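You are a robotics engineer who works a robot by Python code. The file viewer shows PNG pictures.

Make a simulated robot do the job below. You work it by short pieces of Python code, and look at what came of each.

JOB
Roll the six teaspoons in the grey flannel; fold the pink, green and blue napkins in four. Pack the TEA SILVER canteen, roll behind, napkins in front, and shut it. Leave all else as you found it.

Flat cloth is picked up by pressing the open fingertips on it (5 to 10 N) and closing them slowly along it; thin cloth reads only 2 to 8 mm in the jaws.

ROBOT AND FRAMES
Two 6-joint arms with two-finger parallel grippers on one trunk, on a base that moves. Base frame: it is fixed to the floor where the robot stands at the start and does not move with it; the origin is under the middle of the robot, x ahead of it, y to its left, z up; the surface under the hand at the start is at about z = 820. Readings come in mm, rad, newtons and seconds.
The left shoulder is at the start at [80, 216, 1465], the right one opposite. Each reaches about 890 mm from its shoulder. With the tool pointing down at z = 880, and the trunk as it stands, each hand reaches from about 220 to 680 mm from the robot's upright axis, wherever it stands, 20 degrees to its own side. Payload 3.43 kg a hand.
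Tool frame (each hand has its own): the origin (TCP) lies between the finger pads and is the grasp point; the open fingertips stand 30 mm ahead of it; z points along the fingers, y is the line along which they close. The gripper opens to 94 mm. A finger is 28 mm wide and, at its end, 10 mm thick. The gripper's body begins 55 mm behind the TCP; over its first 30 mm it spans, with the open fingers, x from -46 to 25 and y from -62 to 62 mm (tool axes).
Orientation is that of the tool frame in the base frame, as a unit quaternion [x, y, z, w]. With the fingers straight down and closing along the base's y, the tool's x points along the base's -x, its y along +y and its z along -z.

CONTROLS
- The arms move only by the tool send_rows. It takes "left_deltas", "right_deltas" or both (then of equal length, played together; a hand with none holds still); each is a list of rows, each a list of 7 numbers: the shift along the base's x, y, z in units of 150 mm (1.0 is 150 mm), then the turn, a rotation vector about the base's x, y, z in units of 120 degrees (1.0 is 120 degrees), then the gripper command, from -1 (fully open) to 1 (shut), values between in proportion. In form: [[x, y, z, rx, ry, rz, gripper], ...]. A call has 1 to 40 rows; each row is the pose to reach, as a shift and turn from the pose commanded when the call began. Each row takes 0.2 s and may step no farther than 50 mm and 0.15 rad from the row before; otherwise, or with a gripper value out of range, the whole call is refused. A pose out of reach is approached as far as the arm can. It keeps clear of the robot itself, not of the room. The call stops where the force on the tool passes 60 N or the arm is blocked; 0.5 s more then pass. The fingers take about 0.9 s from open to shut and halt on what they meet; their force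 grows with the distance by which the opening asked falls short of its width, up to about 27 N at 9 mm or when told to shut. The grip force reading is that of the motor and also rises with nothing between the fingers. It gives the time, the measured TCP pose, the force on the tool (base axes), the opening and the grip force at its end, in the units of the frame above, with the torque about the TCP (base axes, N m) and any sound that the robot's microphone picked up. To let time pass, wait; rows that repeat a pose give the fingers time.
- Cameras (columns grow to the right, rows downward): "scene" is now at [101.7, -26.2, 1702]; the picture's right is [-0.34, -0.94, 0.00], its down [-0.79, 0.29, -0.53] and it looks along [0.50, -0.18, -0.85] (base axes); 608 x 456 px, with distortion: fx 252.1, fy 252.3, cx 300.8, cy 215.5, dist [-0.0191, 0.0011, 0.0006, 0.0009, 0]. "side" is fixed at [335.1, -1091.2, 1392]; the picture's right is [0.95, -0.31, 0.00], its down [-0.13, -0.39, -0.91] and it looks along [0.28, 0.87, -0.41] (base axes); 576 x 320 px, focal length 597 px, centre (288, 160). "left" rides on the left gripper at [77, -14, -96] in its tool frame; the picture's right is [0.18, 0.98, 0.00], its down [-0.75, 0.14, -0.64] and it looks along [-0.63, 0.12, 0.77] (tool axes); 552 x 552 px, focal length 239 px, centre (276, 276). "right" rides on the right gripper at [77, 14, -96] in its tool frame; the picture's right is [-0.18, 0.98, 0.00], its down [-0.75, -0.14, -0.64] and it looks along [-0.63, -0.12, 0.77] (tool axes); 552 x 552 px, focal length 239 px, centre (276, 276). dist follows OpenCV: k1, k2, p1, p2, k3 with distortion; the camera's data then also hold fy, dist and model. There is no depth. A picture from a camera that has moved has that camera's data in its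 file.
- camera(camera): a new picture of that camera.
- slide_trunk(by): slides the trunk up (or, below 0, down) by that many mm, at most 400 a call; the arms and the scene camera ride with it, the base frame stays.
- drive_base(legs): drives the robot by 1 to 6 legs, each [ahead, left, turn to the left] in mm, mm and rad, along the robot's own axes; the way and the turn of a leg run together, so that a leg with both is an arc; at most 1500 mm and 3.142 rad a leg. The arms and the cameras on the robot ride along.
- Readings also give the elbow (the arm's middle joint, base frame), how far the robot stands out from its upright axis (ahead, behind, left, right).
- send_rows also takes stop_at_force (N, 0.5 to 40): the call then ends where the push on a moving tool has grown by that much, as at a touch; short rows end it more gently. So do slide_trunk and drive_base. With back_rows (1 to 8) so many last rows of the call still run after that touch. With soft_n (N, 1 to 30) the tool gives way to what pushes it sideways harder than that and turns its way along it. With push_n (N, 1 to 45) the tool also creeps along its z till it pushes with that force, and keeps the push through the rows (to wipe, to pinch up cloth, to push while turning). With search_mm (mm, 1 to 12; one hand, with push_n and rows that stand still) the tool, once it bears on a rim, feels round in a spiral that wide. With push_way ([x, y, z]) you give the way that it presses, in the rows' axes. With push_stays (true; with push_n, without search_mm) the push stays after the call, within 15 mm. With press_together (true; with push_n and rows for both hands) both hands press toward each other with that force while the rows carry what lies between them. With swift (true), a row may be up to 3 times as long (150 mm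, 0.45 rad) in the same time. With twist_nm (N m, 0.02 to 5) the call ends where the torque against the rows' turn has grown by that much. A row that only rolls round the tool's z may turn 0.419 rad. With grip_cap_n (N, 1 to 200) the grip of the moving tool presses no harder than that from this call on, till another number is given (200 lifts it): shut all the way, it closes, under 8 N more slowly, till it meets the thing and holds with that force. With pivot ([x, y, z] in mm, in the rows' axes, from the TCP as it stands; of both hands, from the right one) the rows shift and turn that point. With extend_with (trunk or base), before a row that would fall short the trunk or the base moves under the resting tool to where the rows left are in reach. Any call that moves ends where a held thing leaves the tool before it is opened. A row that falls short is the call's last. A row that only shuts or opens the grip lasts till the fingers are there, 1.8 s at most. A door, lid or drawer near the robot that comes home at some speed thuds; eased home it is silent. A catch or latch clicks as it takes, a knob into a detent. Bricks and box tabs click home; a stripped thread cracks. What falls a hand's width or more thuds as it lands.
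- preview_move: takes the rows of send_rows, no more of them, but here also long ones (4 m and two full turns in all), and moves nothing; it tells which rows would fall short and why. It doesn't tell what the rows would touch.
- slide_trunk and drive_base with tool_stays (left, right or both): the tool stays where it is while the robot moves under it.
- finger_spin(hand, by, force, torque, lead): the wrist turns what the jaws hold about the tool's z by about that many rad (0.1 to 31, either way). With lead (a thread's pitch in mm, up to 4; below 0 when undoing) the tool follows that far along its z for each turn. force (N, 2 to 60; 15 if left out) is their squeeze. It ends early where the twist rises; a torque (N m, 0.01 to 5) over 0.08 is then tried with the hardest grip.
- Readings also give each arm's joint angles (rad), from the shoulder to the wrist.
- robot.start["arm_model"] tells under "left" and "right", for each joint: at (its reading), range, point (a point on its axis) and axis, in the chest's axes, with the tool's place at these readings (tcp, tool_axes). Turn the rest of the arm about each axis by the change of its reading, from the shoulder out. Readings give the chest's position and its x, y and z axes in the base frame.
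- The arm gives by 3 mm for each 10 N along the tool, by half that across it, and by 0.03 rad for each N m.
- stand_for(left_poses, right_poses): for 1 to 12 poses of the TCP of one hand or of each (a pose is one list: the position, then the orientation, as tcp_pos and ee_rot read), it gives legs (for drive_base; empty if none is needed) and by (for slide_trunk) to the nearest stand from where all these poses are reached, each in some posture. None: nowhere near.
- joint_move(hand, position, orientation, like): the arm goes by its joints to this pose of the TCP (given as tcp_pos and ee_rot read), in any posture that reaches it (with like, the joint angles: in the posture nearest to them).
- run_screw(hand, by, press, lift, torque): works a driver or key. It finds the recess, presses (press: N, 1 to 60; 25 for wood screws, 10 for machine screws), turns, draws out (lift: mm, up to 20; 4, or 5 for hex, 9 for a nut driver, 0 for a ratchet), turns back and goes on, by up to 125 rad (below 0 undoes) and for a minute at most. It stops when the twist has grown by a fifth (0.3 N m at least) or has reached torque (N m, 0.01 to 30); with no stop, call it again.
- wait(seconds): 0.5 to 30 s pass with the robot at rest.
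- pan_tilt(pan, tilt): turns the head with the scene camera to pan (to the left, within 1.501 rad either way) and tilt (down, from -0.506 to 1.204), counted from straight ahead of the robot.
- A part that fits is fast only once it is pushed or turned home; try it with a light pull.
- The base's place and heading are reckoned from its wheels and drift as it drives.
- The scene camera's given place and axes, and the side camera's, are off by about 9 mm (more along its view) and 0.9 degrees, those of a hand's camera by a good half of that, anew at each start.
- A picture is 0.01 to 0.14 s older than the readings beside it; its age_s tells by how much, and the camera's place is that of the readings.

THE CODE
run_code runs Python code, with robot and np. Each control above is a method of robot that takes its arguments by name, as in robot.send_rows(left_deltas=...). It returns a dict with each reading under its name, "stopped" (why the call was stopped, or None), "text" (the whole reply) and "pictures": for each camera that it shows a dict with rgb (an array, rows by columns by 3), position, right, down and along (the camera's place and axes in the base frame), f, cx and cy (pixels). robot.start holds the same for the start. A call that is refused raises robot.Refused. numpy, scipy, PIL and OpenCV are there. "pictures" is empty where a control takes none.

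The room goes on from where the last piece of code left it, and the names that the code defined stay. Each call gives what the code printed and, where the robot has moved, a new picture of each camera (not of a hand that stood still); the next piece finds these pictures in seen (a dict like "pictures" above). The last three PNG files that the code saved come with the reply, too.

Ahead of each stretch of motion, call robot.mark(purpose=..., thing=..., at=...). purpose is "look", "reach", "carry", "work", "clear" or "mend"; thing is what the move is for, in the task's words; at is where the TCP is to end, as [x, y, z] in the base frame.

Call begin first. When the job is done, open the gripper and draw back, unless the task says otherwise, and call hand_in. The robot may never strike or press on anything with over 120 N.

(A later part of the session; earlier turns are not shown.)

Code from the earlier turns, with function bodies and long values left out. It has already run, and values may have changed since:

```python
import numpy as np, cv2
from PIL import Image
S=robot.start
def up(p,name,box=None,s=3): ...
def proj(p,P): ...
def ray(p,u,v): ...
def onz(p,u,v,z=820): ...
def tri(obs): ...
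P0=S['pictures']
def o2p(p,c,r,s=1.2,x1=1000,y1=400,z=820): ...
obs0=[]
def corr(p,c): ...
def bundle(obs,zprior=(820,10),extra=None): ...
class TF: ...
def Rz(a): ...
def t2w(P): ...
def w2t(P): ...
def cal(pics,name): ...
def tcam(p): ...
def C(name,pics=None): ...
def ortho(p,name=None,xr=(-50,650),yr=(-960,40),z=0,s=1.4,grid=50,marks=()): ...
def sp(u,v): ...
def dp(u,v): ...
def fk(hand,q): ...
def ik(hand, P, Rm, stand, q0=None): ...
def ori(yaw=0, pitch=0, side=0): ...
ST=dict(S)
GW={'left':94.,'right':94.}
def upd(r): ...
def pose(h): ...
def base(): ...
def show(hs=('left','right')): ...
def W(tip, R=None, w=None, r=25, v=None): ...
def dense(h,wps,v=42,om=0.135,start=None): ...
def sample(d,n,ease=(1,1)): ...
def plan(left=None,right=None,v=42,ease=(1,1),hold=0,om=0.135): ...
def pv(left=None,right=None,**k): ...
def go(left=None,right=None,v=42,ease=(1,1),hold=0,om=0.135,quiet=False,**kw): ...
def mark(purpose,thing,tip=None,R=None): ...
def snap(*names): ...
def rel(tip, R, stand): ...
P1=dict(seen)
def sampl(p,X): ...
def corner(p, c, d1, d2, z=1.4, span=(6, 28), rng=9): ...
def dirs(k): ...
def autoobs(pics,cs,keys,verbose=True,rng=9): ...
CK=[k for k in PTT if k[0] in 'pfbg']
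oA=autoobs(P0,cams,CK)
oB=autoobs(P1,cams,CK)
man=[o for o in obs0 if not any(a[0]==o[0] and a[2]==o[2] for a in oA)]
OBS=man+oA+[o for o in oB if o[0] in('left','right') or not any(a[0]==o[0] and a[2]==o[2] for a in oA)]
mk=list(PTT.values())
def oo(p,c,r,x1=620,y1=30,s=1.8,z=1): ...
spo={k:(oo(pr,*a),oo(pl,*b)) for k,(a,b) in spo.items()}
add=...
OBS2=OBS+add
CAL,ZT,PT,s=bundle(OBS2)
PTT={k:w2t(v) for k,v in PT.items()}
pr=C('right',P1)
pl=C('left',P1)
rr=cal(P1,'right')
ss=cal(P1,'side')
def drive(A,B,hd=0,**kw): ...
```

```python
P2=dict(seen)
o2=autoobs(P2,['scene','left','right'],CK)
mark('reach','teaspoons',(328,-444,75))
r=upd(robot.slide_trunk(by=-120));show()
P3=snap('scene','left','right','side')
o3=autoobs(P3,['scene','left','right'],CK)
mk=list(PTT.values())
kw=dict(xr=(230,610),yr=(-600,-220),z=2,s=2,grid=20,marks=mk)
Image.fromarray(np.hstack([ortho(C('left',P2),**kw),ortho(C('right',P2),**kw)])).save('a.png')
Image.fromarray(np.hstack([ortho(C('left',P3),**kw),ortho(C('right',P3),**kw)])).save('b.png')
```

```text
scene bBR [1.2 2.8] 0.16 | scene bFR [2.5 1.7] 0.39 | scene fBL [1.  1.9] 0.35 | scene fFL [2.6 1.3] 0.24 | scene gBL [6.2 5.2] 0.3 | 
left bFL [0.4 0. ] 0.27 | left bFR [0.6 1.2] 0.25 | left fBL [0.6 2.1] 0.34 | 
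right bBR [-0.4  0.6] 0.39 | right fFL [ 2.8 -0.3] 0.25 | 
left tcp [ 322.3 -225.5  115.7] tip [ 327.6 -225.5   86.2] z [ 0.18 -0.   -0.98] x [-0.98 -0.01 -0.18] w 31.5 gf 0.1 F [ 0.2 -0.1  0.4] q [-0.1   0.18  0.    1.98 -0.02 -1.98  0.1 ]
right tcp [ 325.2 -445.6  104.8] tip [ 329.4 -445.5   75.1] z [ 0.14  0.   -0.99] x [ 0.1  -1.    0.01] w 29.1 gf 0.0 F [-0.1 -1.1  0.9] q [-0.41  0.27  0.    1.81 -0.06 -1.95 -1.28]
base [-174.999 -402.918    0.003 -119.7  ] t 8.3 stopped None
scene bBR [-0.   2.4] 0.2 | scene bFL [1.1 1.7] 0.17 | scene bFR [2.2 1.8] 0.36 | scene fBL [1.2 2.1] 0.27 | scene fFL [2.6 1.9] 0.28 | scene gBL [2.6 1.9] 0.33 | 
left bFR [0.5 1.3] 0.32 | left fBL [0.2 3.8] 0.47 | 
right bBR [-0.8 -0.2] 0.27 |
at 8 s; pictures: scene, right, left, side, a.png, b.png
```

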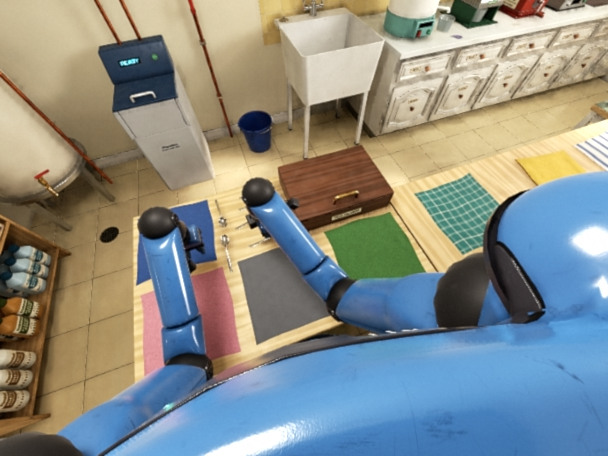

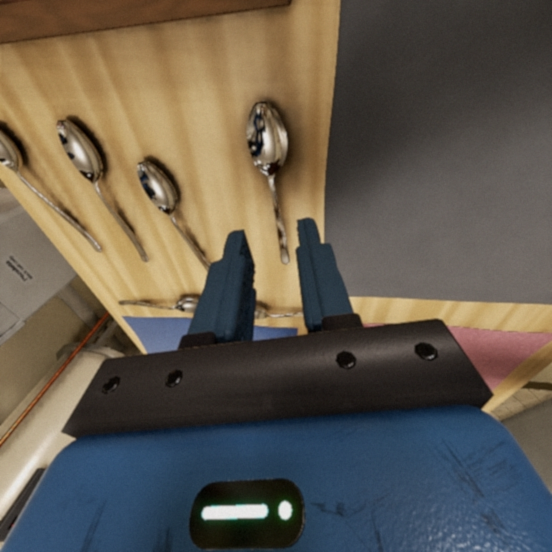

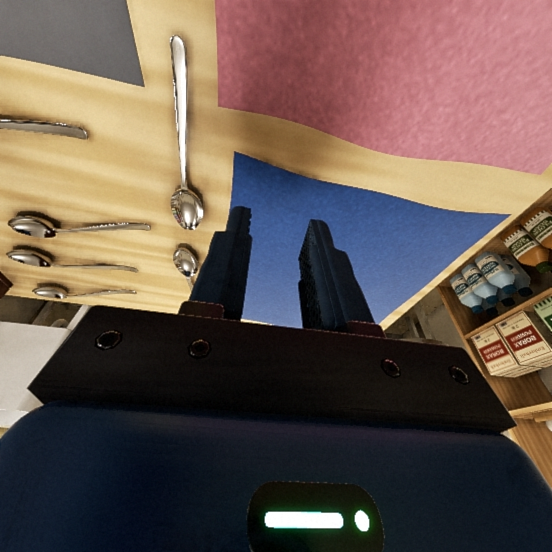

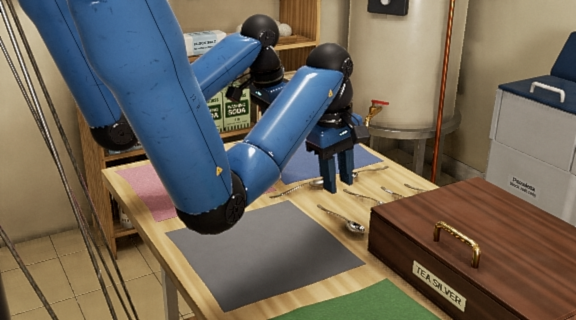

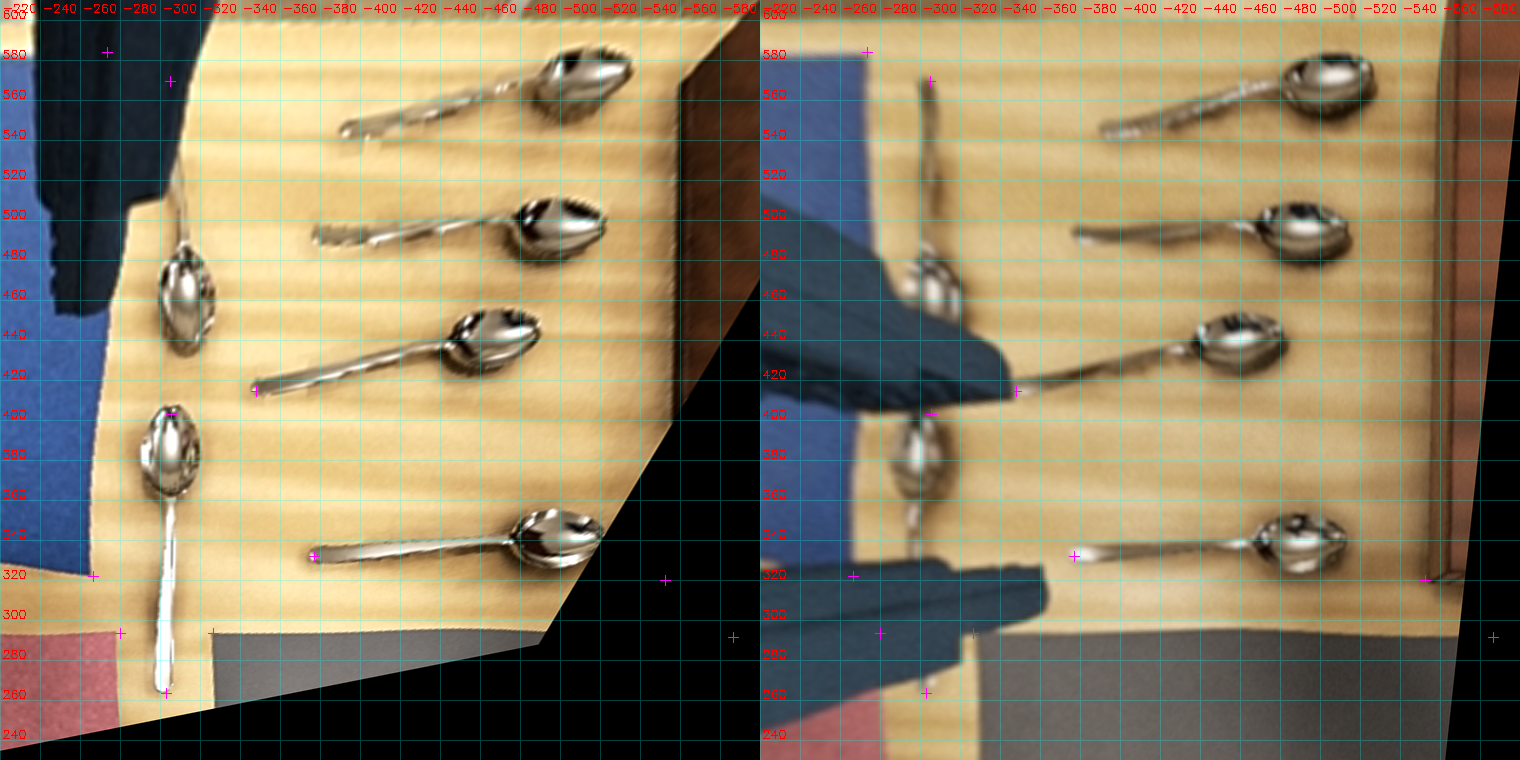

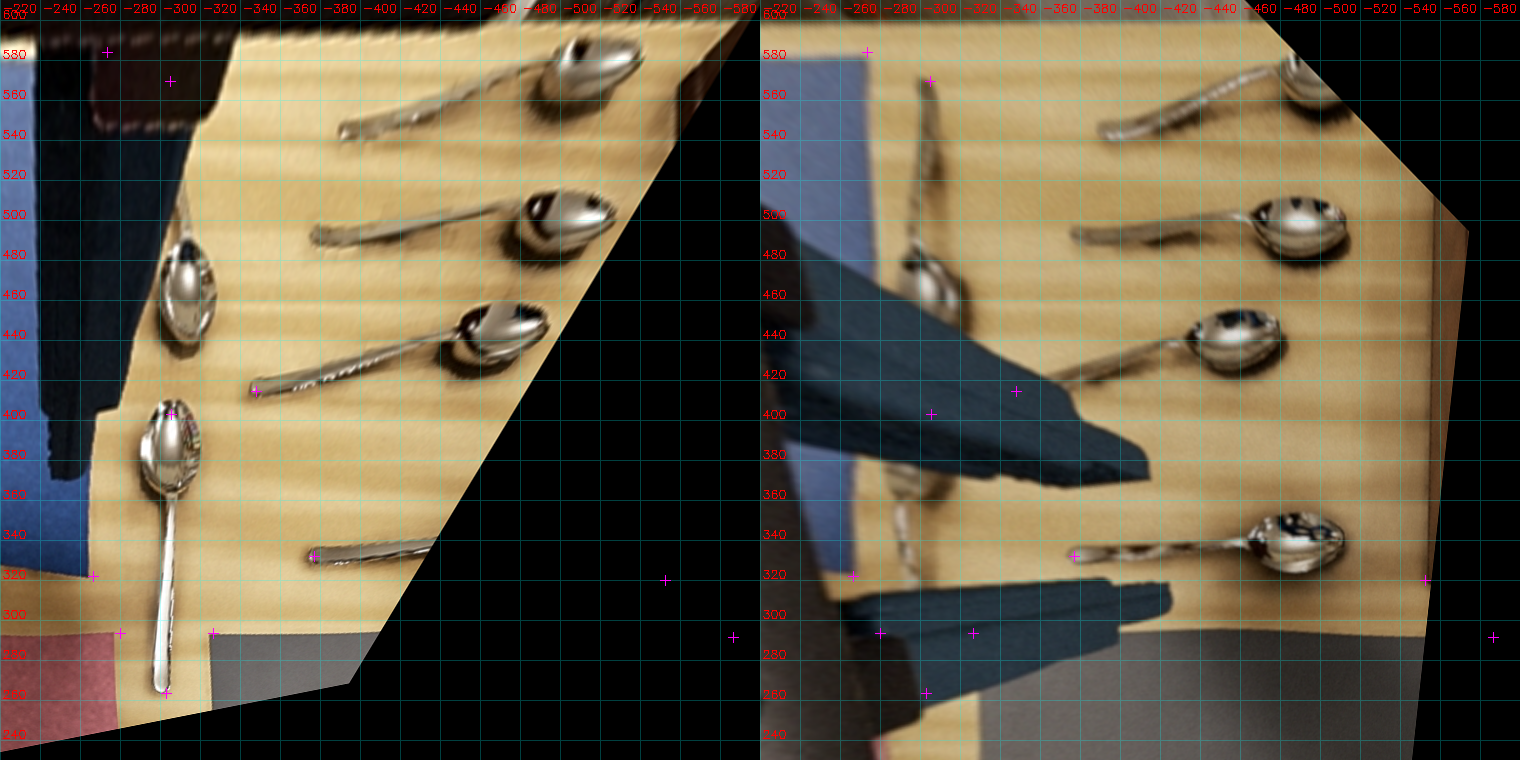

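```python
V={'L2':C('left',P2),'R2':C('right',P2),'L3':C('left',P3),'R3':C('right',P3)}
def ob(v,c,r):
    if v[0]=='R':c-=760
    return (V[v],*proj(V[v],[610-r/2,-220-c/2,2]))
D={'s1':dict(end=dict(L2=(308,556),R2=(1074,555),R3=(1074,555),L3=(306,557)),neck=dict(L2=(511,541),R2=(1256,543),R3=(1249,543)),tip=dict(L2=(602,537),R2=(1346,540),R3=(1343,541))),
's2':dict(end=dict(L2=(251,388),L3=(248,389)),neck=dict(L2=(446,347),R2=(1196,348),R3=(1187,343),L3=(459,331)),tip=dict(L2=(540,331),R2=(1284,333),R3=(1279,328),L3=(548,321))),
's3':dict(end=dict(L2=(311,236),R2=(1072,233),R3=(1070,233),L3=(310,236)),neck=dict(L2=(516,221),R2=(1257,226),R3=(1253,219),L3=(526,204)),tip=dict(L2=(606,226),R2=(1346,226),R3=(1346,219),L3=(615,214))),
's4':dict(end=dict(L2=(339,132),R2=(1101,133),L3=(338,133),R3=(1099,133)),neck=dict(L2=(540,80),R2=(1283,86),L3=(553,62)),tip=dict(L2=(632,66),R2=(1373,73),L3=(642,52))),
's5':dict(end=dict(L2=(163,694),L3=(161,695)),neck=dict(L2=(170,497),L3=(171,494),R2=(914,501)),tip=dict(L2=(171,406),L3=(173,400))),
's6':dict(end=dict(R2=(927,78),R3=(923,77)),neck=dict(L2=(186,245),L3=(189,241),R3=(910,252)),tip=dict(L2=(187,350),L3=(189,343)))}
SP={}
for s_,d in D.items():
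    SP[s_]={}
    for k,o in d.items():
        X,e=tri([ob(v,*cr) for v,cr in o.items()]);SP[s_][k]=X
        print(s_,k,X.round(1),np.abs(e).max(),end=' | ')
    d=SP[s_]['tip']-SP[s_]['end'];print(round(np.linalg.norm(d[:2]),1),round(np.degrees(np.arctan2(d[1],d[0])),1))
up(P3['side'],'a.png',(260,160,400,250),9)
up(P3['left'],'b.png',(0,20,280,320),4)
```

```text
s1 end [ 332.9 -375.2   -0.9] 0.3 | s1 neck [ 336.8 -468.6   11.4] 1.5 | s1 tip [ 338.3 -512.8   11.1] 1.0 | 137.7 -87.7
s2 end [ 417.9 -346.    -0.9] 0.5 | s2 neck [ 432.4 -438.7   10.8] 1.7 | s2 tip [ 439.1 -482.5   11.1] 1.1 | 138.1 -81.2
s3 end [ 493.1 -375.6    1.7] 0.6 | s3 neck [ 491.  -469.7   12.4] 1.2 | s3 tip [ 489.9 -513.7   11.9] 0.8 | 138.1 -91.3
s4 end [ 544.2 -389.6    1.4] 0.4 | s4 neck [ 559.4 -482.4   12. ] 0.6 | s4 tip [ 566.  -526.3   11.6] 0.5 | 138.4 -80.9
s5 end [ 263.8 -303.3   -7.1] 0.1 | s5 neck [ 358.  -303.    10.1] 0.3 | s5 tip [ 402.3 -303.7   10.4] 0.1 | 138.5 -0.1
s6 end [ 568.5 -304.8    4.5] 0.4 | s6 neck [ 474.  -309.6   14.9] 1.5 | s6 tip [ 429.7 -311.4   10.3] 0.1 | 139.0 -177.3
at 8 s; pictures: a.png, b.png
```

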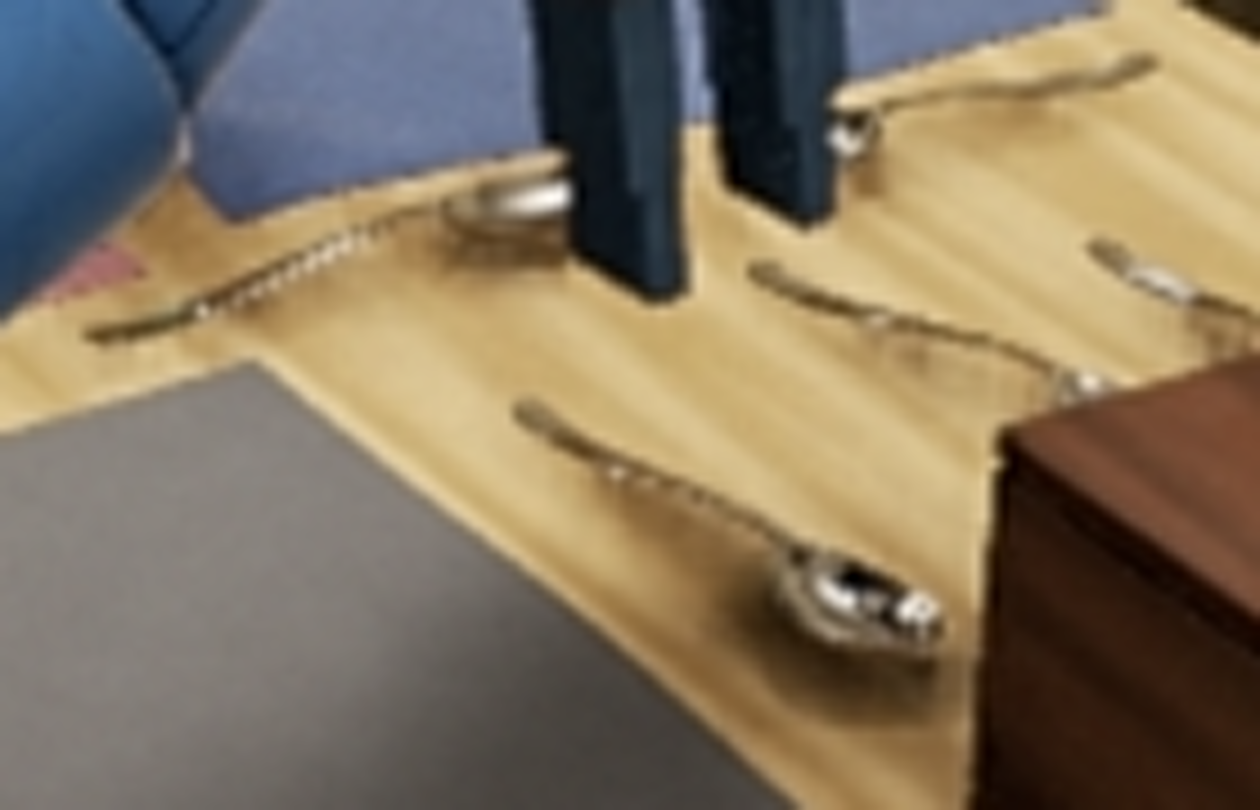

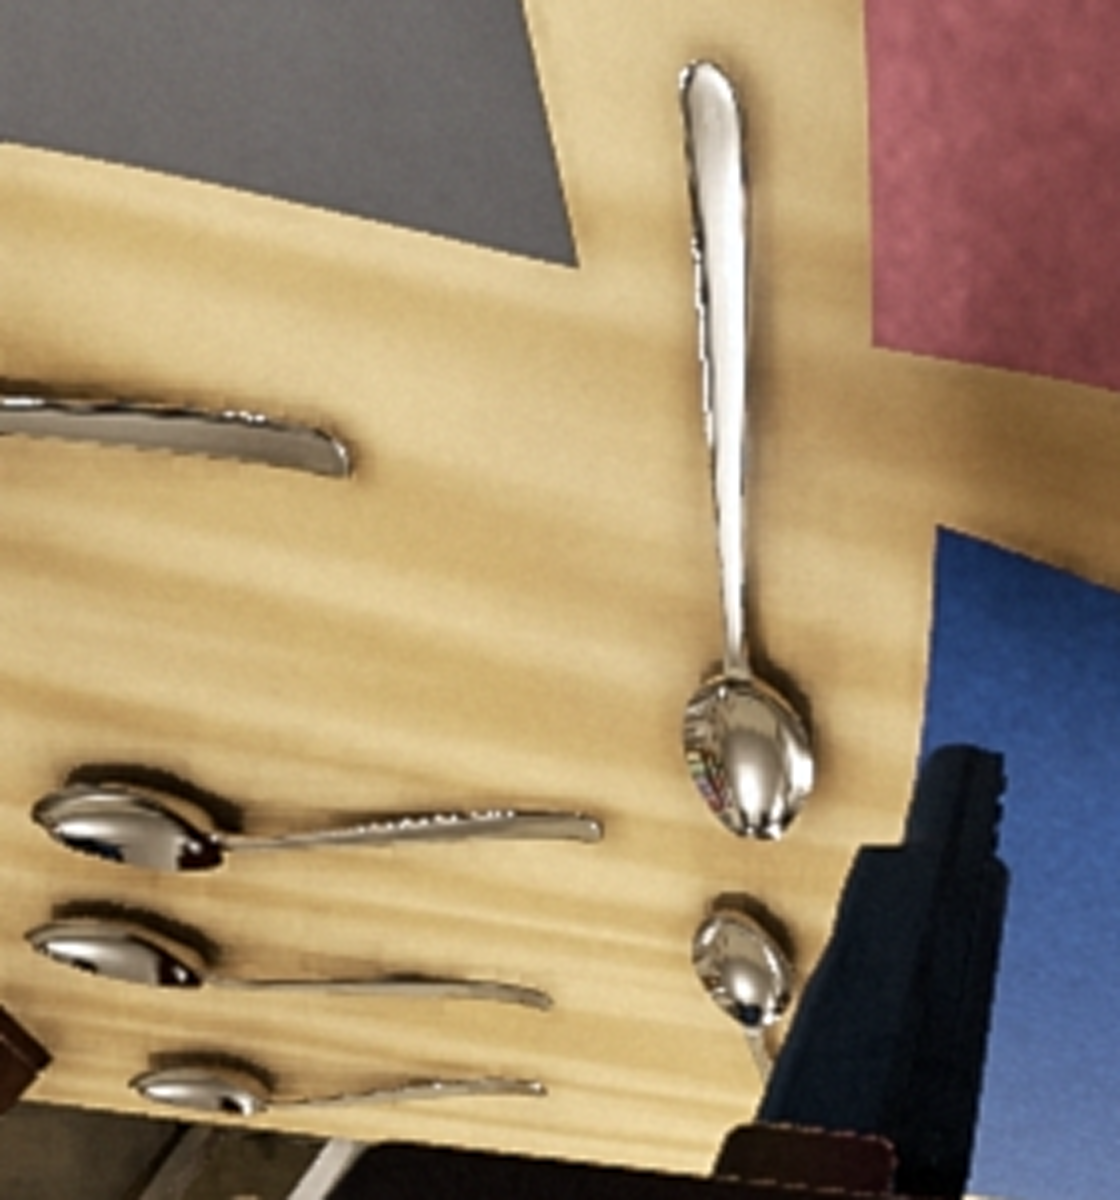

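```python
SP['s5']['end'][:2]=[264.5,-301.5];SP['s2']['end'][:2]=[415.5,-346]
def sgrip(n,d=66):
    t=SP[n]['tip'][:2];e=SP[n]['end'][:2];u=(t-e)/np.linalg.norm(t-e)
    return t-u*d,np.degrees(np.arctan2(u[1],u[0]))
def grip(**ws):
    rows={h+'_deltas':[[0,0,0,0,0,0,float(1-2*w/94)]] for h,w in ws.items() if h in GW}
    kw={k:v for k,v in ws.items() if k not in GW}
    r=upd(robot.send_rows(**rows,**kw))
    for h,w in ws.items():
        if h in GW:GW[h]=w
    if r['stopped']:print('STOPPED',r['stopped'])
    ex=[l for l in r['text'].split('\n') if l.split(':')[0] not in S and 'joints allow' not in l]
    if ex:print(ex)
    show([h for h in ws if h in GW]);return r
g,a=sgrip('s1');R=ori(180+a,8);print(g,a)
wp=[W([*g,35],R,24),W([*g,5],R,24,v=25)]
r=pv(right=wp)
if 'every row' in r['text']:
    mark('reach','teaspoon',[*g,5],R)
    go(right=wp)
    grip(right=0)
```

```text
[ 335.739 -446.81 ] -87.73418117415993
4 rows: every row is in reach
["right joints allow a turn about the tool's z of: [4.189, -1.745]"]
right tcp [ 331.3 -447.    34.1] tip [ 335.5 -447.1    4.4] z [ 0.14 -0.   -0.99] x [ 0.04 -1.    0.01] w 24.2 gf 0.1 F [ 1.3 -0.5 -0.8] q [-0.4   0.23  0.    1.64 -0.06 -1.74 -1.22]
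base [-174.999 -402.918    0.003 -119.7  ] t 9.4 stopped None
['left_mean force: [0.2, -0.11, 0.52]', 'right_mean force: [1.57, -0.05, -0.98]']
right tcp [ 331.5 -447.1   34.7] tip [ 335.7 -447.2    5. ] z [ 0.14 -0.   -0.99] x [ 0.04 -1.    0.01] w 4.9 gf 27.4 F [ 1.7 -0.4 -1.2] q [-0.4   0.23  0.    1.64 -0.06 -1.74 -1.22]
base [-174.999 -402.918    0.003 -119.7  ] t 10.1 stopped None
at 10 s; pictures: scene, right, side
```

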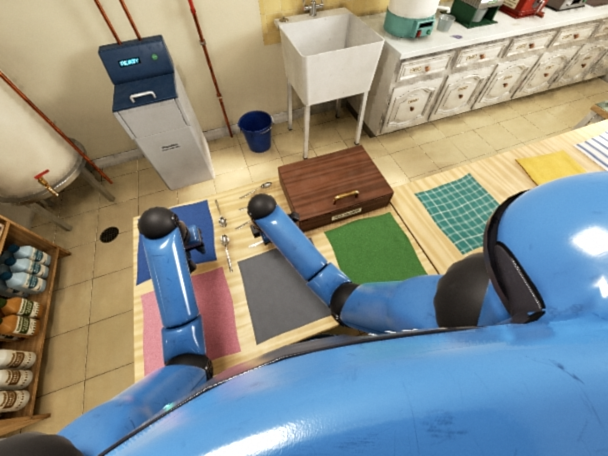

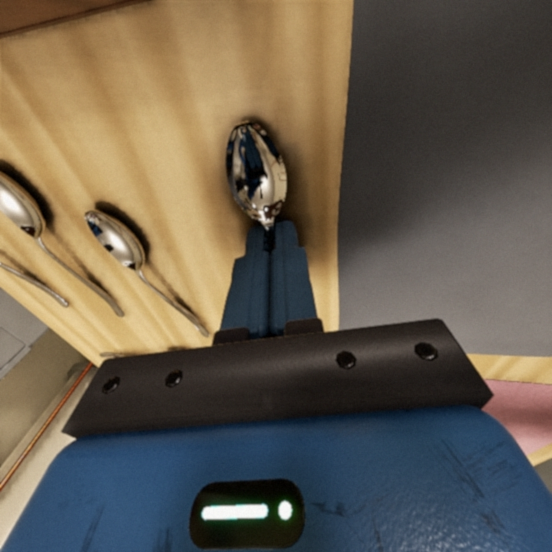

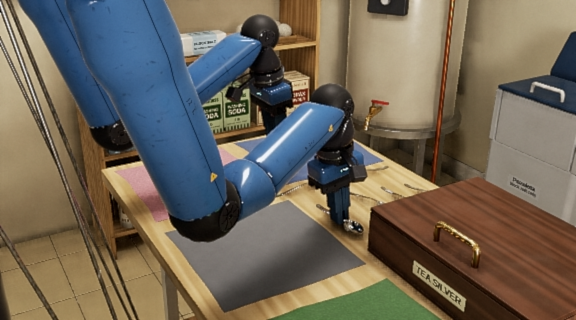

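```python
PA,PB=190,-458
R=ori(90,8)
wp=[W([328,-448,32],r=20),W([PA+8,PB,32],R,r=20),W([PA,PB,8],R,v=22)]
r=pv(right=wp)
if 'every row' in r['text']:
    mark('carry','teaspoon',[PA,PB,8],R)
    go(right=wp)
```

```text
7 rows: every row is in reach
["right joints allow a turn about the tool's z of: [4.014, -1.92]"]
right tcp [ 185.5 -458.    37.7] tip [ 189.7 -457.9    8. ] z [ 0.14  0.   -0.99] x [ 0. -1. -0.] w 4.9 gf 26.5 F [ 0.1 -0.2  0.3] q [-0.56 -0.13  0.    2.08 -0.08 -1.82 -1.04]
base [-174.999 -402.918    0.003 -119.7  ] t 12.0 stopped None
at 12 s; pictures: scene, right, side
```

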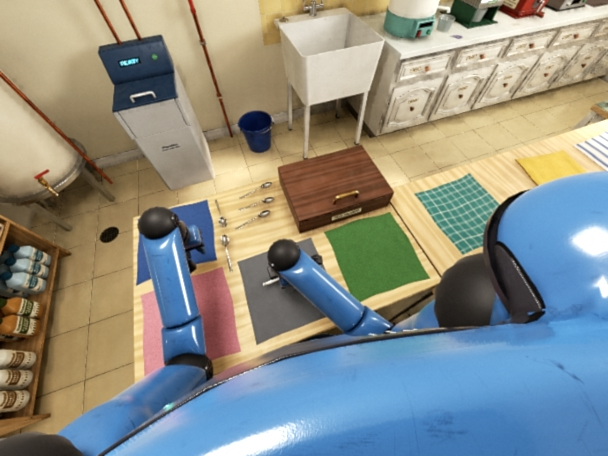

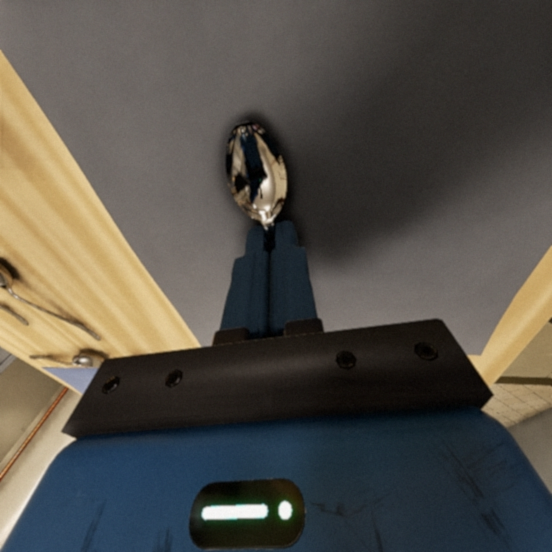

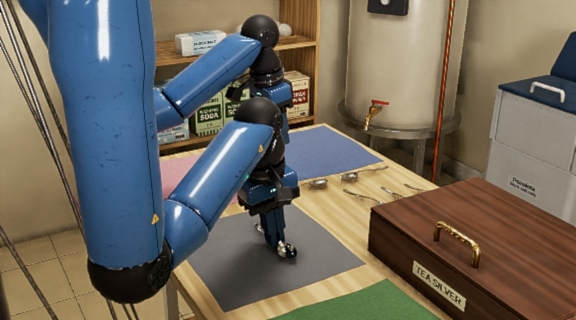

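```python
def nextspoon(h,n,pitch=8,yawadd=180,zt=5,up_=38,rel_w=22):
    g,a=sgrip(n);R=ori(yawadd+a,pitch)
    p,R0=pose(h);t=p+30*R0[:,2]
    wp=[W([t[0]+3,t[1],max(up_,t[2]+22)],r=18),W([g[0]-3,g[1],up_],R,24,r=18),W([*g,zt],R,24,v=24)]
    r=pv(**{h:wp})
    if 'every row' not in r['text']: return False
    if GW[h]<10:
        mark('clear','teaspoon',t,R0);grip(**{h:rel_w})
    mark('reach','teaspoon',[*g,zt],R)
    go(**{h:wp})
    return True
if nextspoon('right','s2'):
    Q=snap('right');up(Q['right'],'a.png',(150,60,400,310),3)
```

```text
9 rows: every row is in reach
['left_mean force: [0.3, -0.67, -0.42]', 'right_mean force: [0.11, 0.16, 0.6]']
right tcp [ 185.5 -458.1   37.5] tip [ 189.7 -458.     7.8] z [ 0.14  0.   -0.99] x [ 0. -1. -0.] w 22.1 gf 0.0 F [0.3 0.3 0.9] q [-0.56 -0.13  0.    2.08 -0.08 -1.82 -1.04]
base [-174.999 -402.918    0.003 -119.7  ] t 12.7 stopped None
["right joints allow a turn about the tool's z of: [4.363, -1.571]"]
right tcp [ 423.8 -417.2   35.1] tip [ 428.  -417.2    5.4] z [ 0.14 -0.   -0.99] x [ 0.16 -0.99  0.02] w 25.0 gf 0.0 F [ 0.6 -0.4  1. ] q [-0.39  0.52  0.    1.21 -0.05 -1.59 -1.35]
base [-175.02  -403.016    0.003 -119.7  ] t 15.0 stopped None
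at 15 s; pictures: scene, right, side, a.png
```

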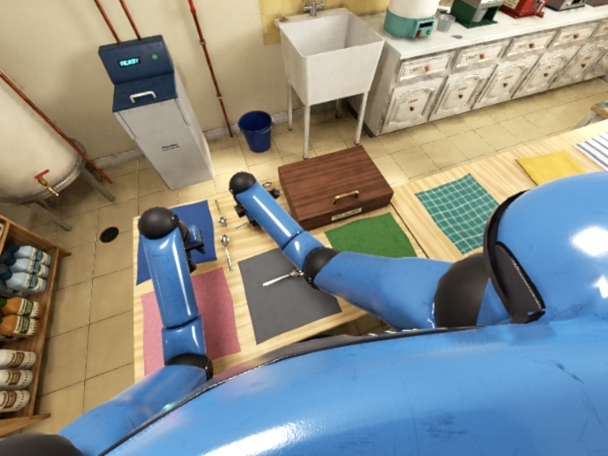

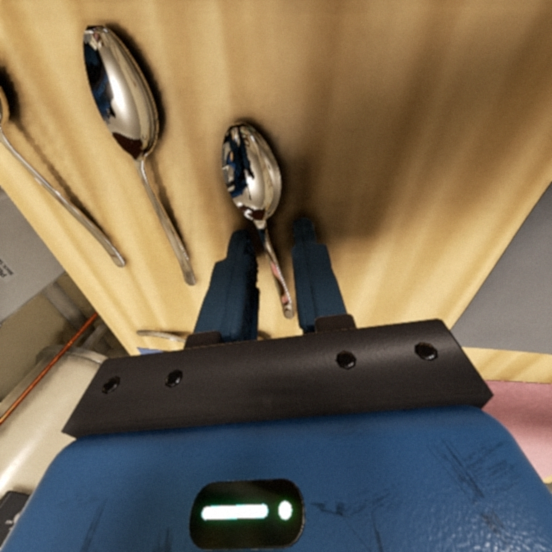

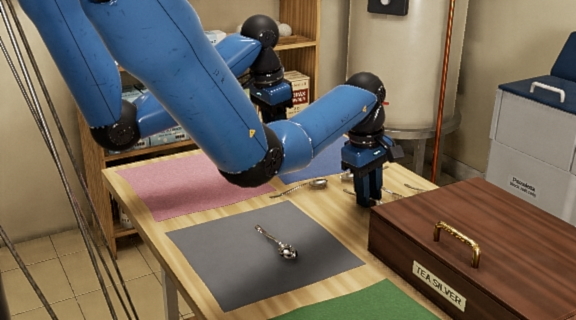

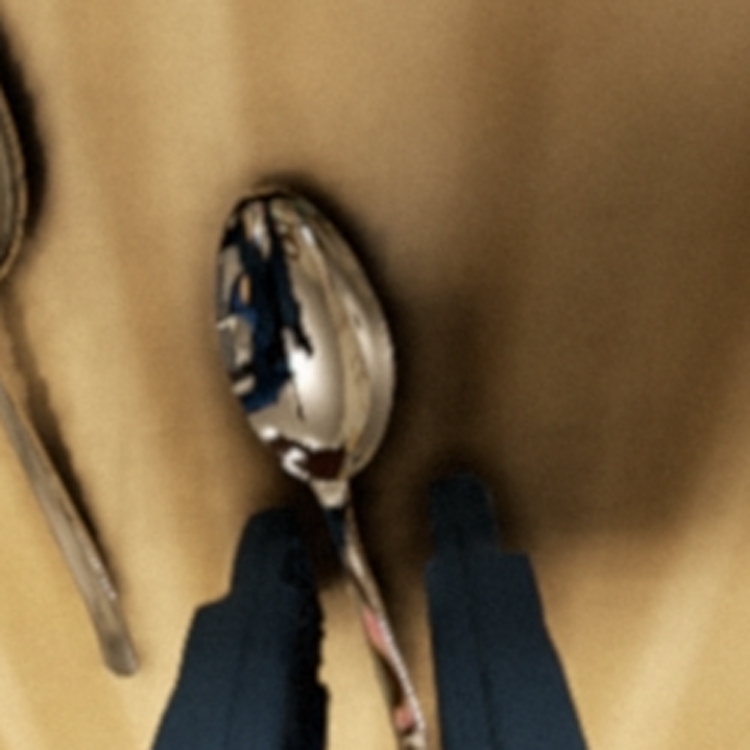

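```python
def carry(h,dest,R,up_=42):
    p,R0=pose(h);t=p+30*R0[:,2]
    wp=[W([t[0]-4,t[1],up_],r=20),W([dest[0]+4,dest[1],max(up_,dest[2]+16)],R,r=16),W(dest,R,v=22)]
    r=pv(**{h:wp})
    if 'every row' not in r['text']: return False
    if GW[h]>1:
        grip(**{h:0})
        if not 2<ST[h+'_width']<9: print('bad grip');return False
    mark('carry','teaspoon',dest,R);go(**{h:wp});return True
carry('right',[PA,PB,19],ori(90,8))
Q=snap('right','side','left');up(Q['right'],'a.png',(150,60,400,310),3);up(Q['side'],'b.png',(230,200,350,280),8)
```

```text
9 rows: every row is in reach
['left_mean force: [0.48, -1.1, 0.71]', 'right_mean force: [1.72, -0.43, 0.84]']
right tcp [ 424.1 -417.1   34.5] tip [ 428.3 -417.2    4.8] z [ 0.14 -0.   -0.99] x [ 0.16 -0.99  0.02] w 4.9 gf 26.8 F [ 1.7 -0.9  0.8] q [-0.39  0.52  0.    1.21 -0.05 -1.59 -1.35]
base [-174.999 -402.918    0.003 -119.7  ] t 15.7 stopped None
["right joints allow a turn about the tool's z of: [4.014, -1.92]"]
right tcp [ 185.5 -458.    48.9] tip [ 189.6 -458.    19.2] z [ 0.14 -0.   -0.99] x [ 0. -1.  0.] w 4.9 gf 27.4 F [2.1 0.7 1.1] q [-0.56 -0.12  0.    2.1  -0.08 -1.86 -1.04]
base [-174.901 -402.939    0.003 -119.7  ] t 18.0 stopped None
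at 18 s; pictures: scene, right, side, a.png, b.png
```

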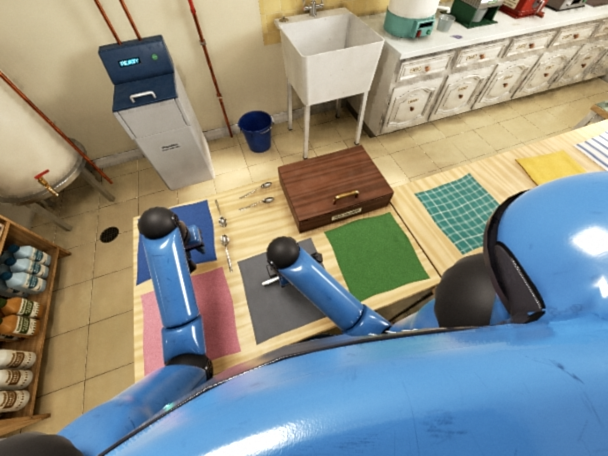

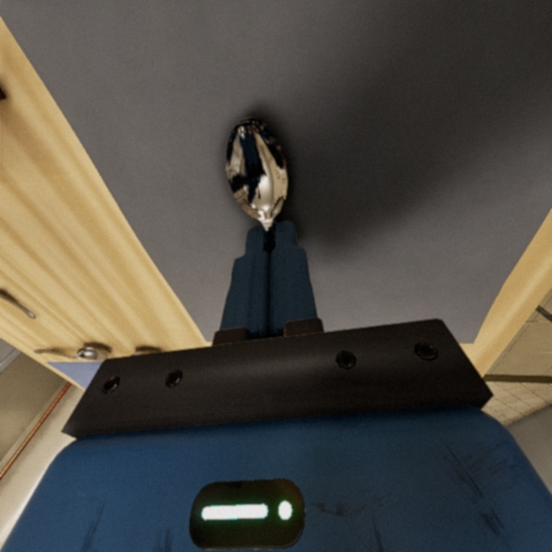

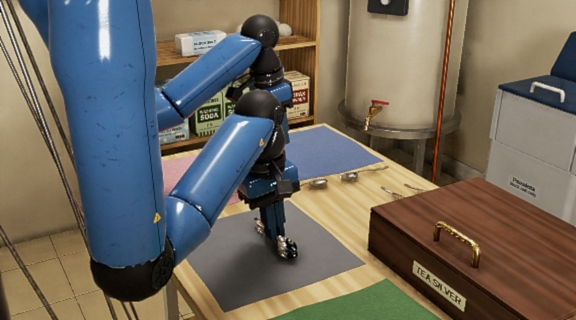

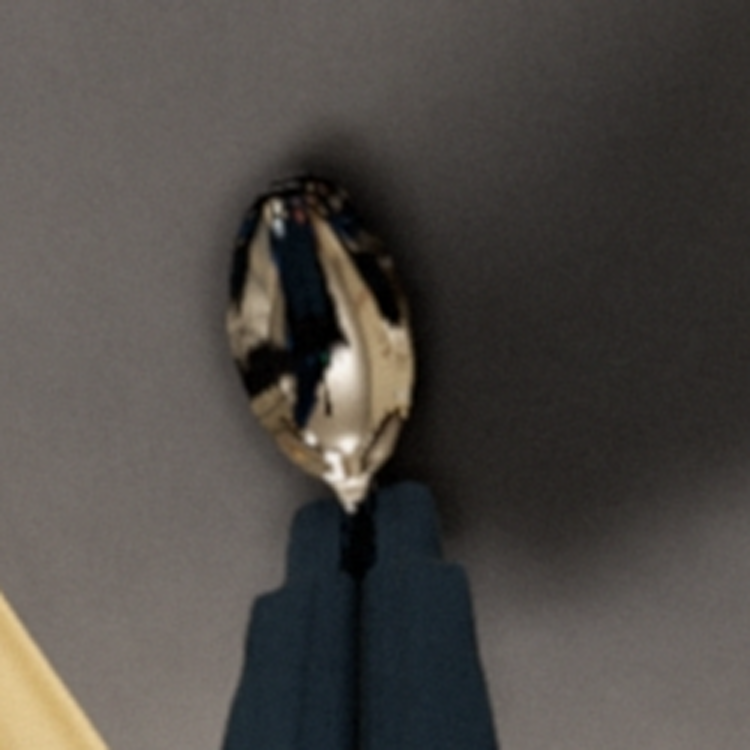

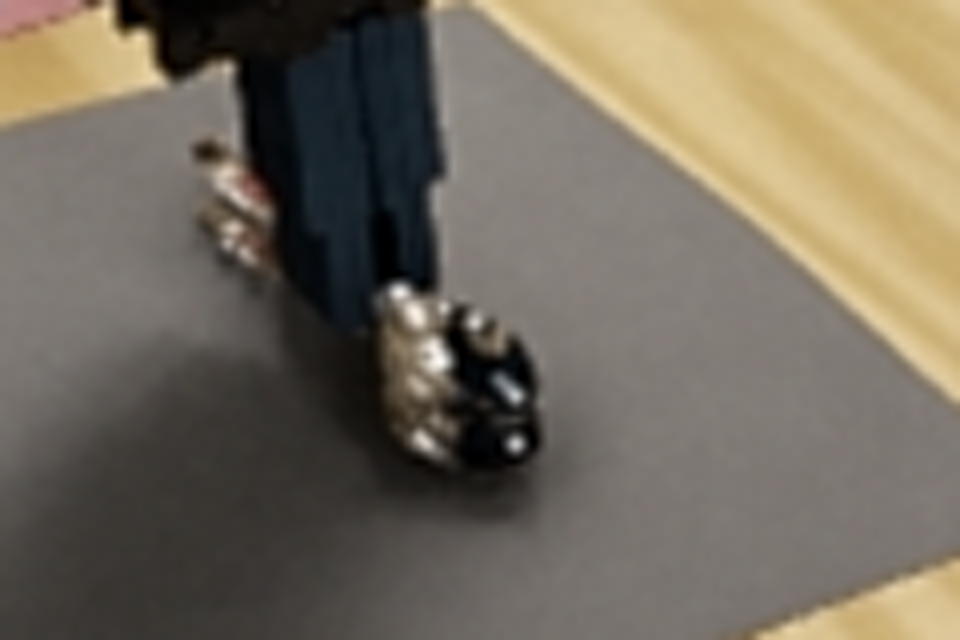

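```python
mark('clear','teaspoon',[PA,PB,19],ori(90,8));grip(right=22)
Q=snap('right','side');up(Q['right'],'a.png',(150,90,400,340),3)
nextspoon('right','s3',up_=45)
Q=snap('side');up(Q['side'],'b.png',(230,200,350,280),8)
```

```text
['left_mean force: [0.75, 0.51, 0.71]', 'right_mean force: [1.78, 0.85, 1.27]']
right tcp [ 185.5 -458.    48.6] tip [ 189.6 -458.    18.9] z [ 0.14 -0.   -0.99] x [ 0. -1.  0.] w 22.1 gf 0.1 F [1.8 0.3 1.5] q [-0.56 -0.12  0.    2.1  -0.07 -1.86 -1.04]
base [-174.999 -402.918    0.003 -119.7  ] t 18.7 stopped None
11 rows: every row is in reach
["right joints allow a turn about the tool's z of: [4.189, -1.745]"]
right tcp [ 487.1 -447.8   35.4] tip [ 491.3 -447.9    5.7] z [ 0.14 -0.   -0.99] x [-0.02 -1.   -0.  ] w 22.1 gf 0.1 F [ 1.2 -0.4  0.1] q [-0.3   0.7   0.    0.89 -0.04 -1.45 -1.25]
base [-174.999 -402.918    0.003 -119.7  ] t 21.5 stopped None
at 22 s; pictures: scene, right, side, a.png, b.png
```

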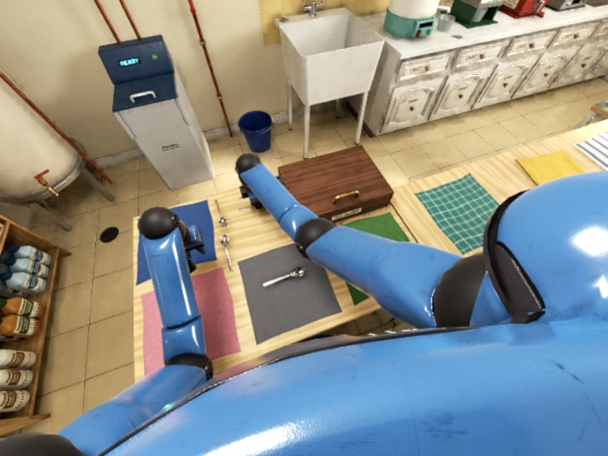

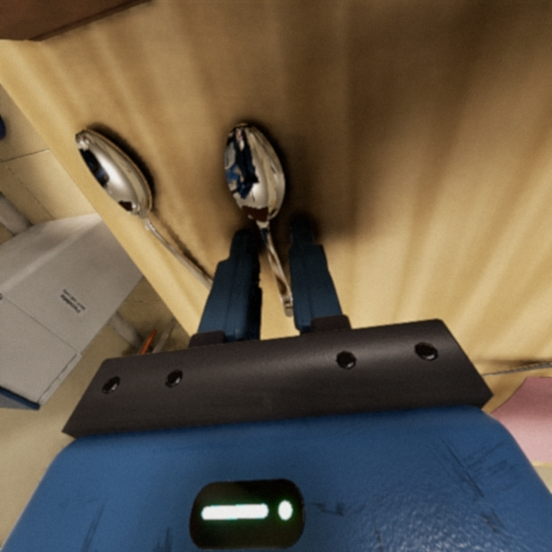

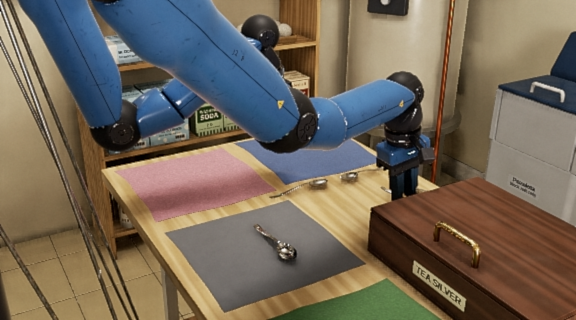

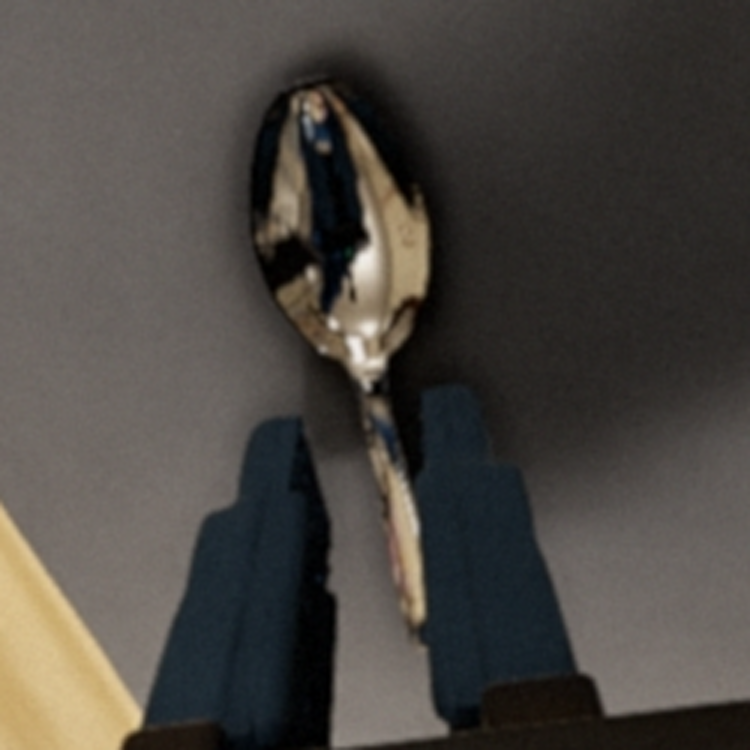

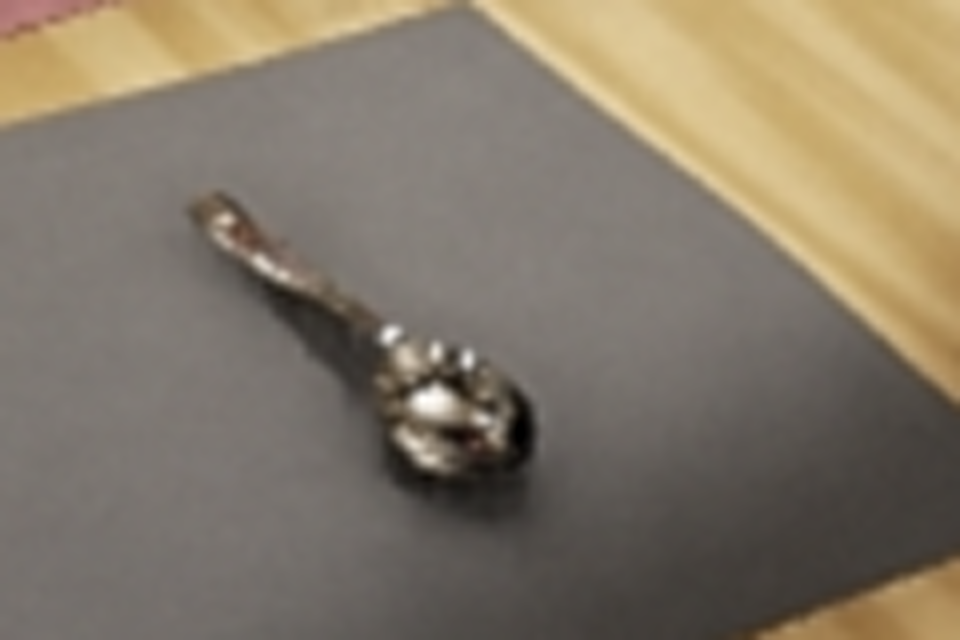

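```python
if carry('right',[PA,PB,22.5],ori(90,8),up_=48):
    Q=snap('right','side');a=Q['side']['rgb'][200:280,230:350]
    mark('clear','teaspoon',[PA,PB,22.5],ori(90,8));grip(right=22)
    Q=snap('right','side');up(Q['right'],'a.png',(150,90,400,340),3)
    up(np.hstack([a,Q['side']['rgb'][200:280,230:350]]),'b.png',None,6)
g,a=sgrip('s4')
for p_ in(10,12,14,16,18):
    R=ori(180+a,p_);print(p_,[round(ik('right',np.array([*g,z])-30*R[:,2],R,base())[0],1) for z in(6,45)],ik('right',np.array([*g,45])-30*R[:,2],R,base())[1])
```

```text
11 rows: every row is in reach
['left_mean force: [0.5, 1.0, 0.33]', 'right_mean force: [1.25, -0.09, 0.75]']
right tcp [ 487.  -447.7   34.9] tip [ 491.2 -447.7    5.2] z [ 0.14 -0.   -0.99] x [-0.02 -1.   -0.  ] w 4.9 gf 27.6 F [ 1.2 -0.5  0.8] q [-0.3   0.7   0.    0.89 -0.04 -1.45 -1.25]
base [-174.999 -402.918    0.003 -119.7  ] t 22.5 stopped None
["right joints allow a turn about the tool's z of: [4.014, -1.92]"]
right tcp [ 185.8 -457.8   52.9] tip [ 190.1 -457.6   23.2] z [ 0.14  0.01 -0.99] x [-0.01 -1.   -0.01] w 4.9 gf 26.6 F [ 0.8 -0.8  1.2] q [-0.56 -0.12  0.    2.11 -0.07 -1.87 -1.03]
base [-174.999 -402.918    0.003 -119.7  ] t 25.2 stopped None
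['left_mean force: [-0.17, 1.28, 0.87]', 'right_mean force: [1.09, -0.56, 1.09]']
right tcp [ 185.7 -457.9   52.8] tip [ 190.  -457.7   23.1] z [ 0.14  0.01 -0.99] x [-0.01 -1.   -0.01] w 22.1 gf 0.1 F [ 1.1 -0.7  1.3] q [-0.56 -0.12  0.    2.11 -0.07 -1.87 -1.03]
base [-174.999 -402.918    0.003 -119.7  ] t 25.9 stopped None
10 [np.float64(5.8), np.float64(0.0)] [-0.249  0.954  0.     0.517 -0.045 -1.303 -1.468]
12 [np.float64(0.9), np.float64(0.0)] [-0.252  0.896  0.     0.628 -0.054 -1.322 -1.465]
14 [np.float64(0.0), np.float64(0.0)] [-0.256  0.85   0.     0.713 -0.064 -1.327 -1.462]
16 [np.float64(0.0), np.float64(0.0)] [-0.259  0.81   0.     0.783 -0.074 -1.323 -1.458]
18 [np.float64(0.0), np.float64(0.0)] [-0.262  0.774  0.     0.843 -0.084 -1.314 -1.454]
at 26 s; pictures: scene, right, side, a.png, b.png
```

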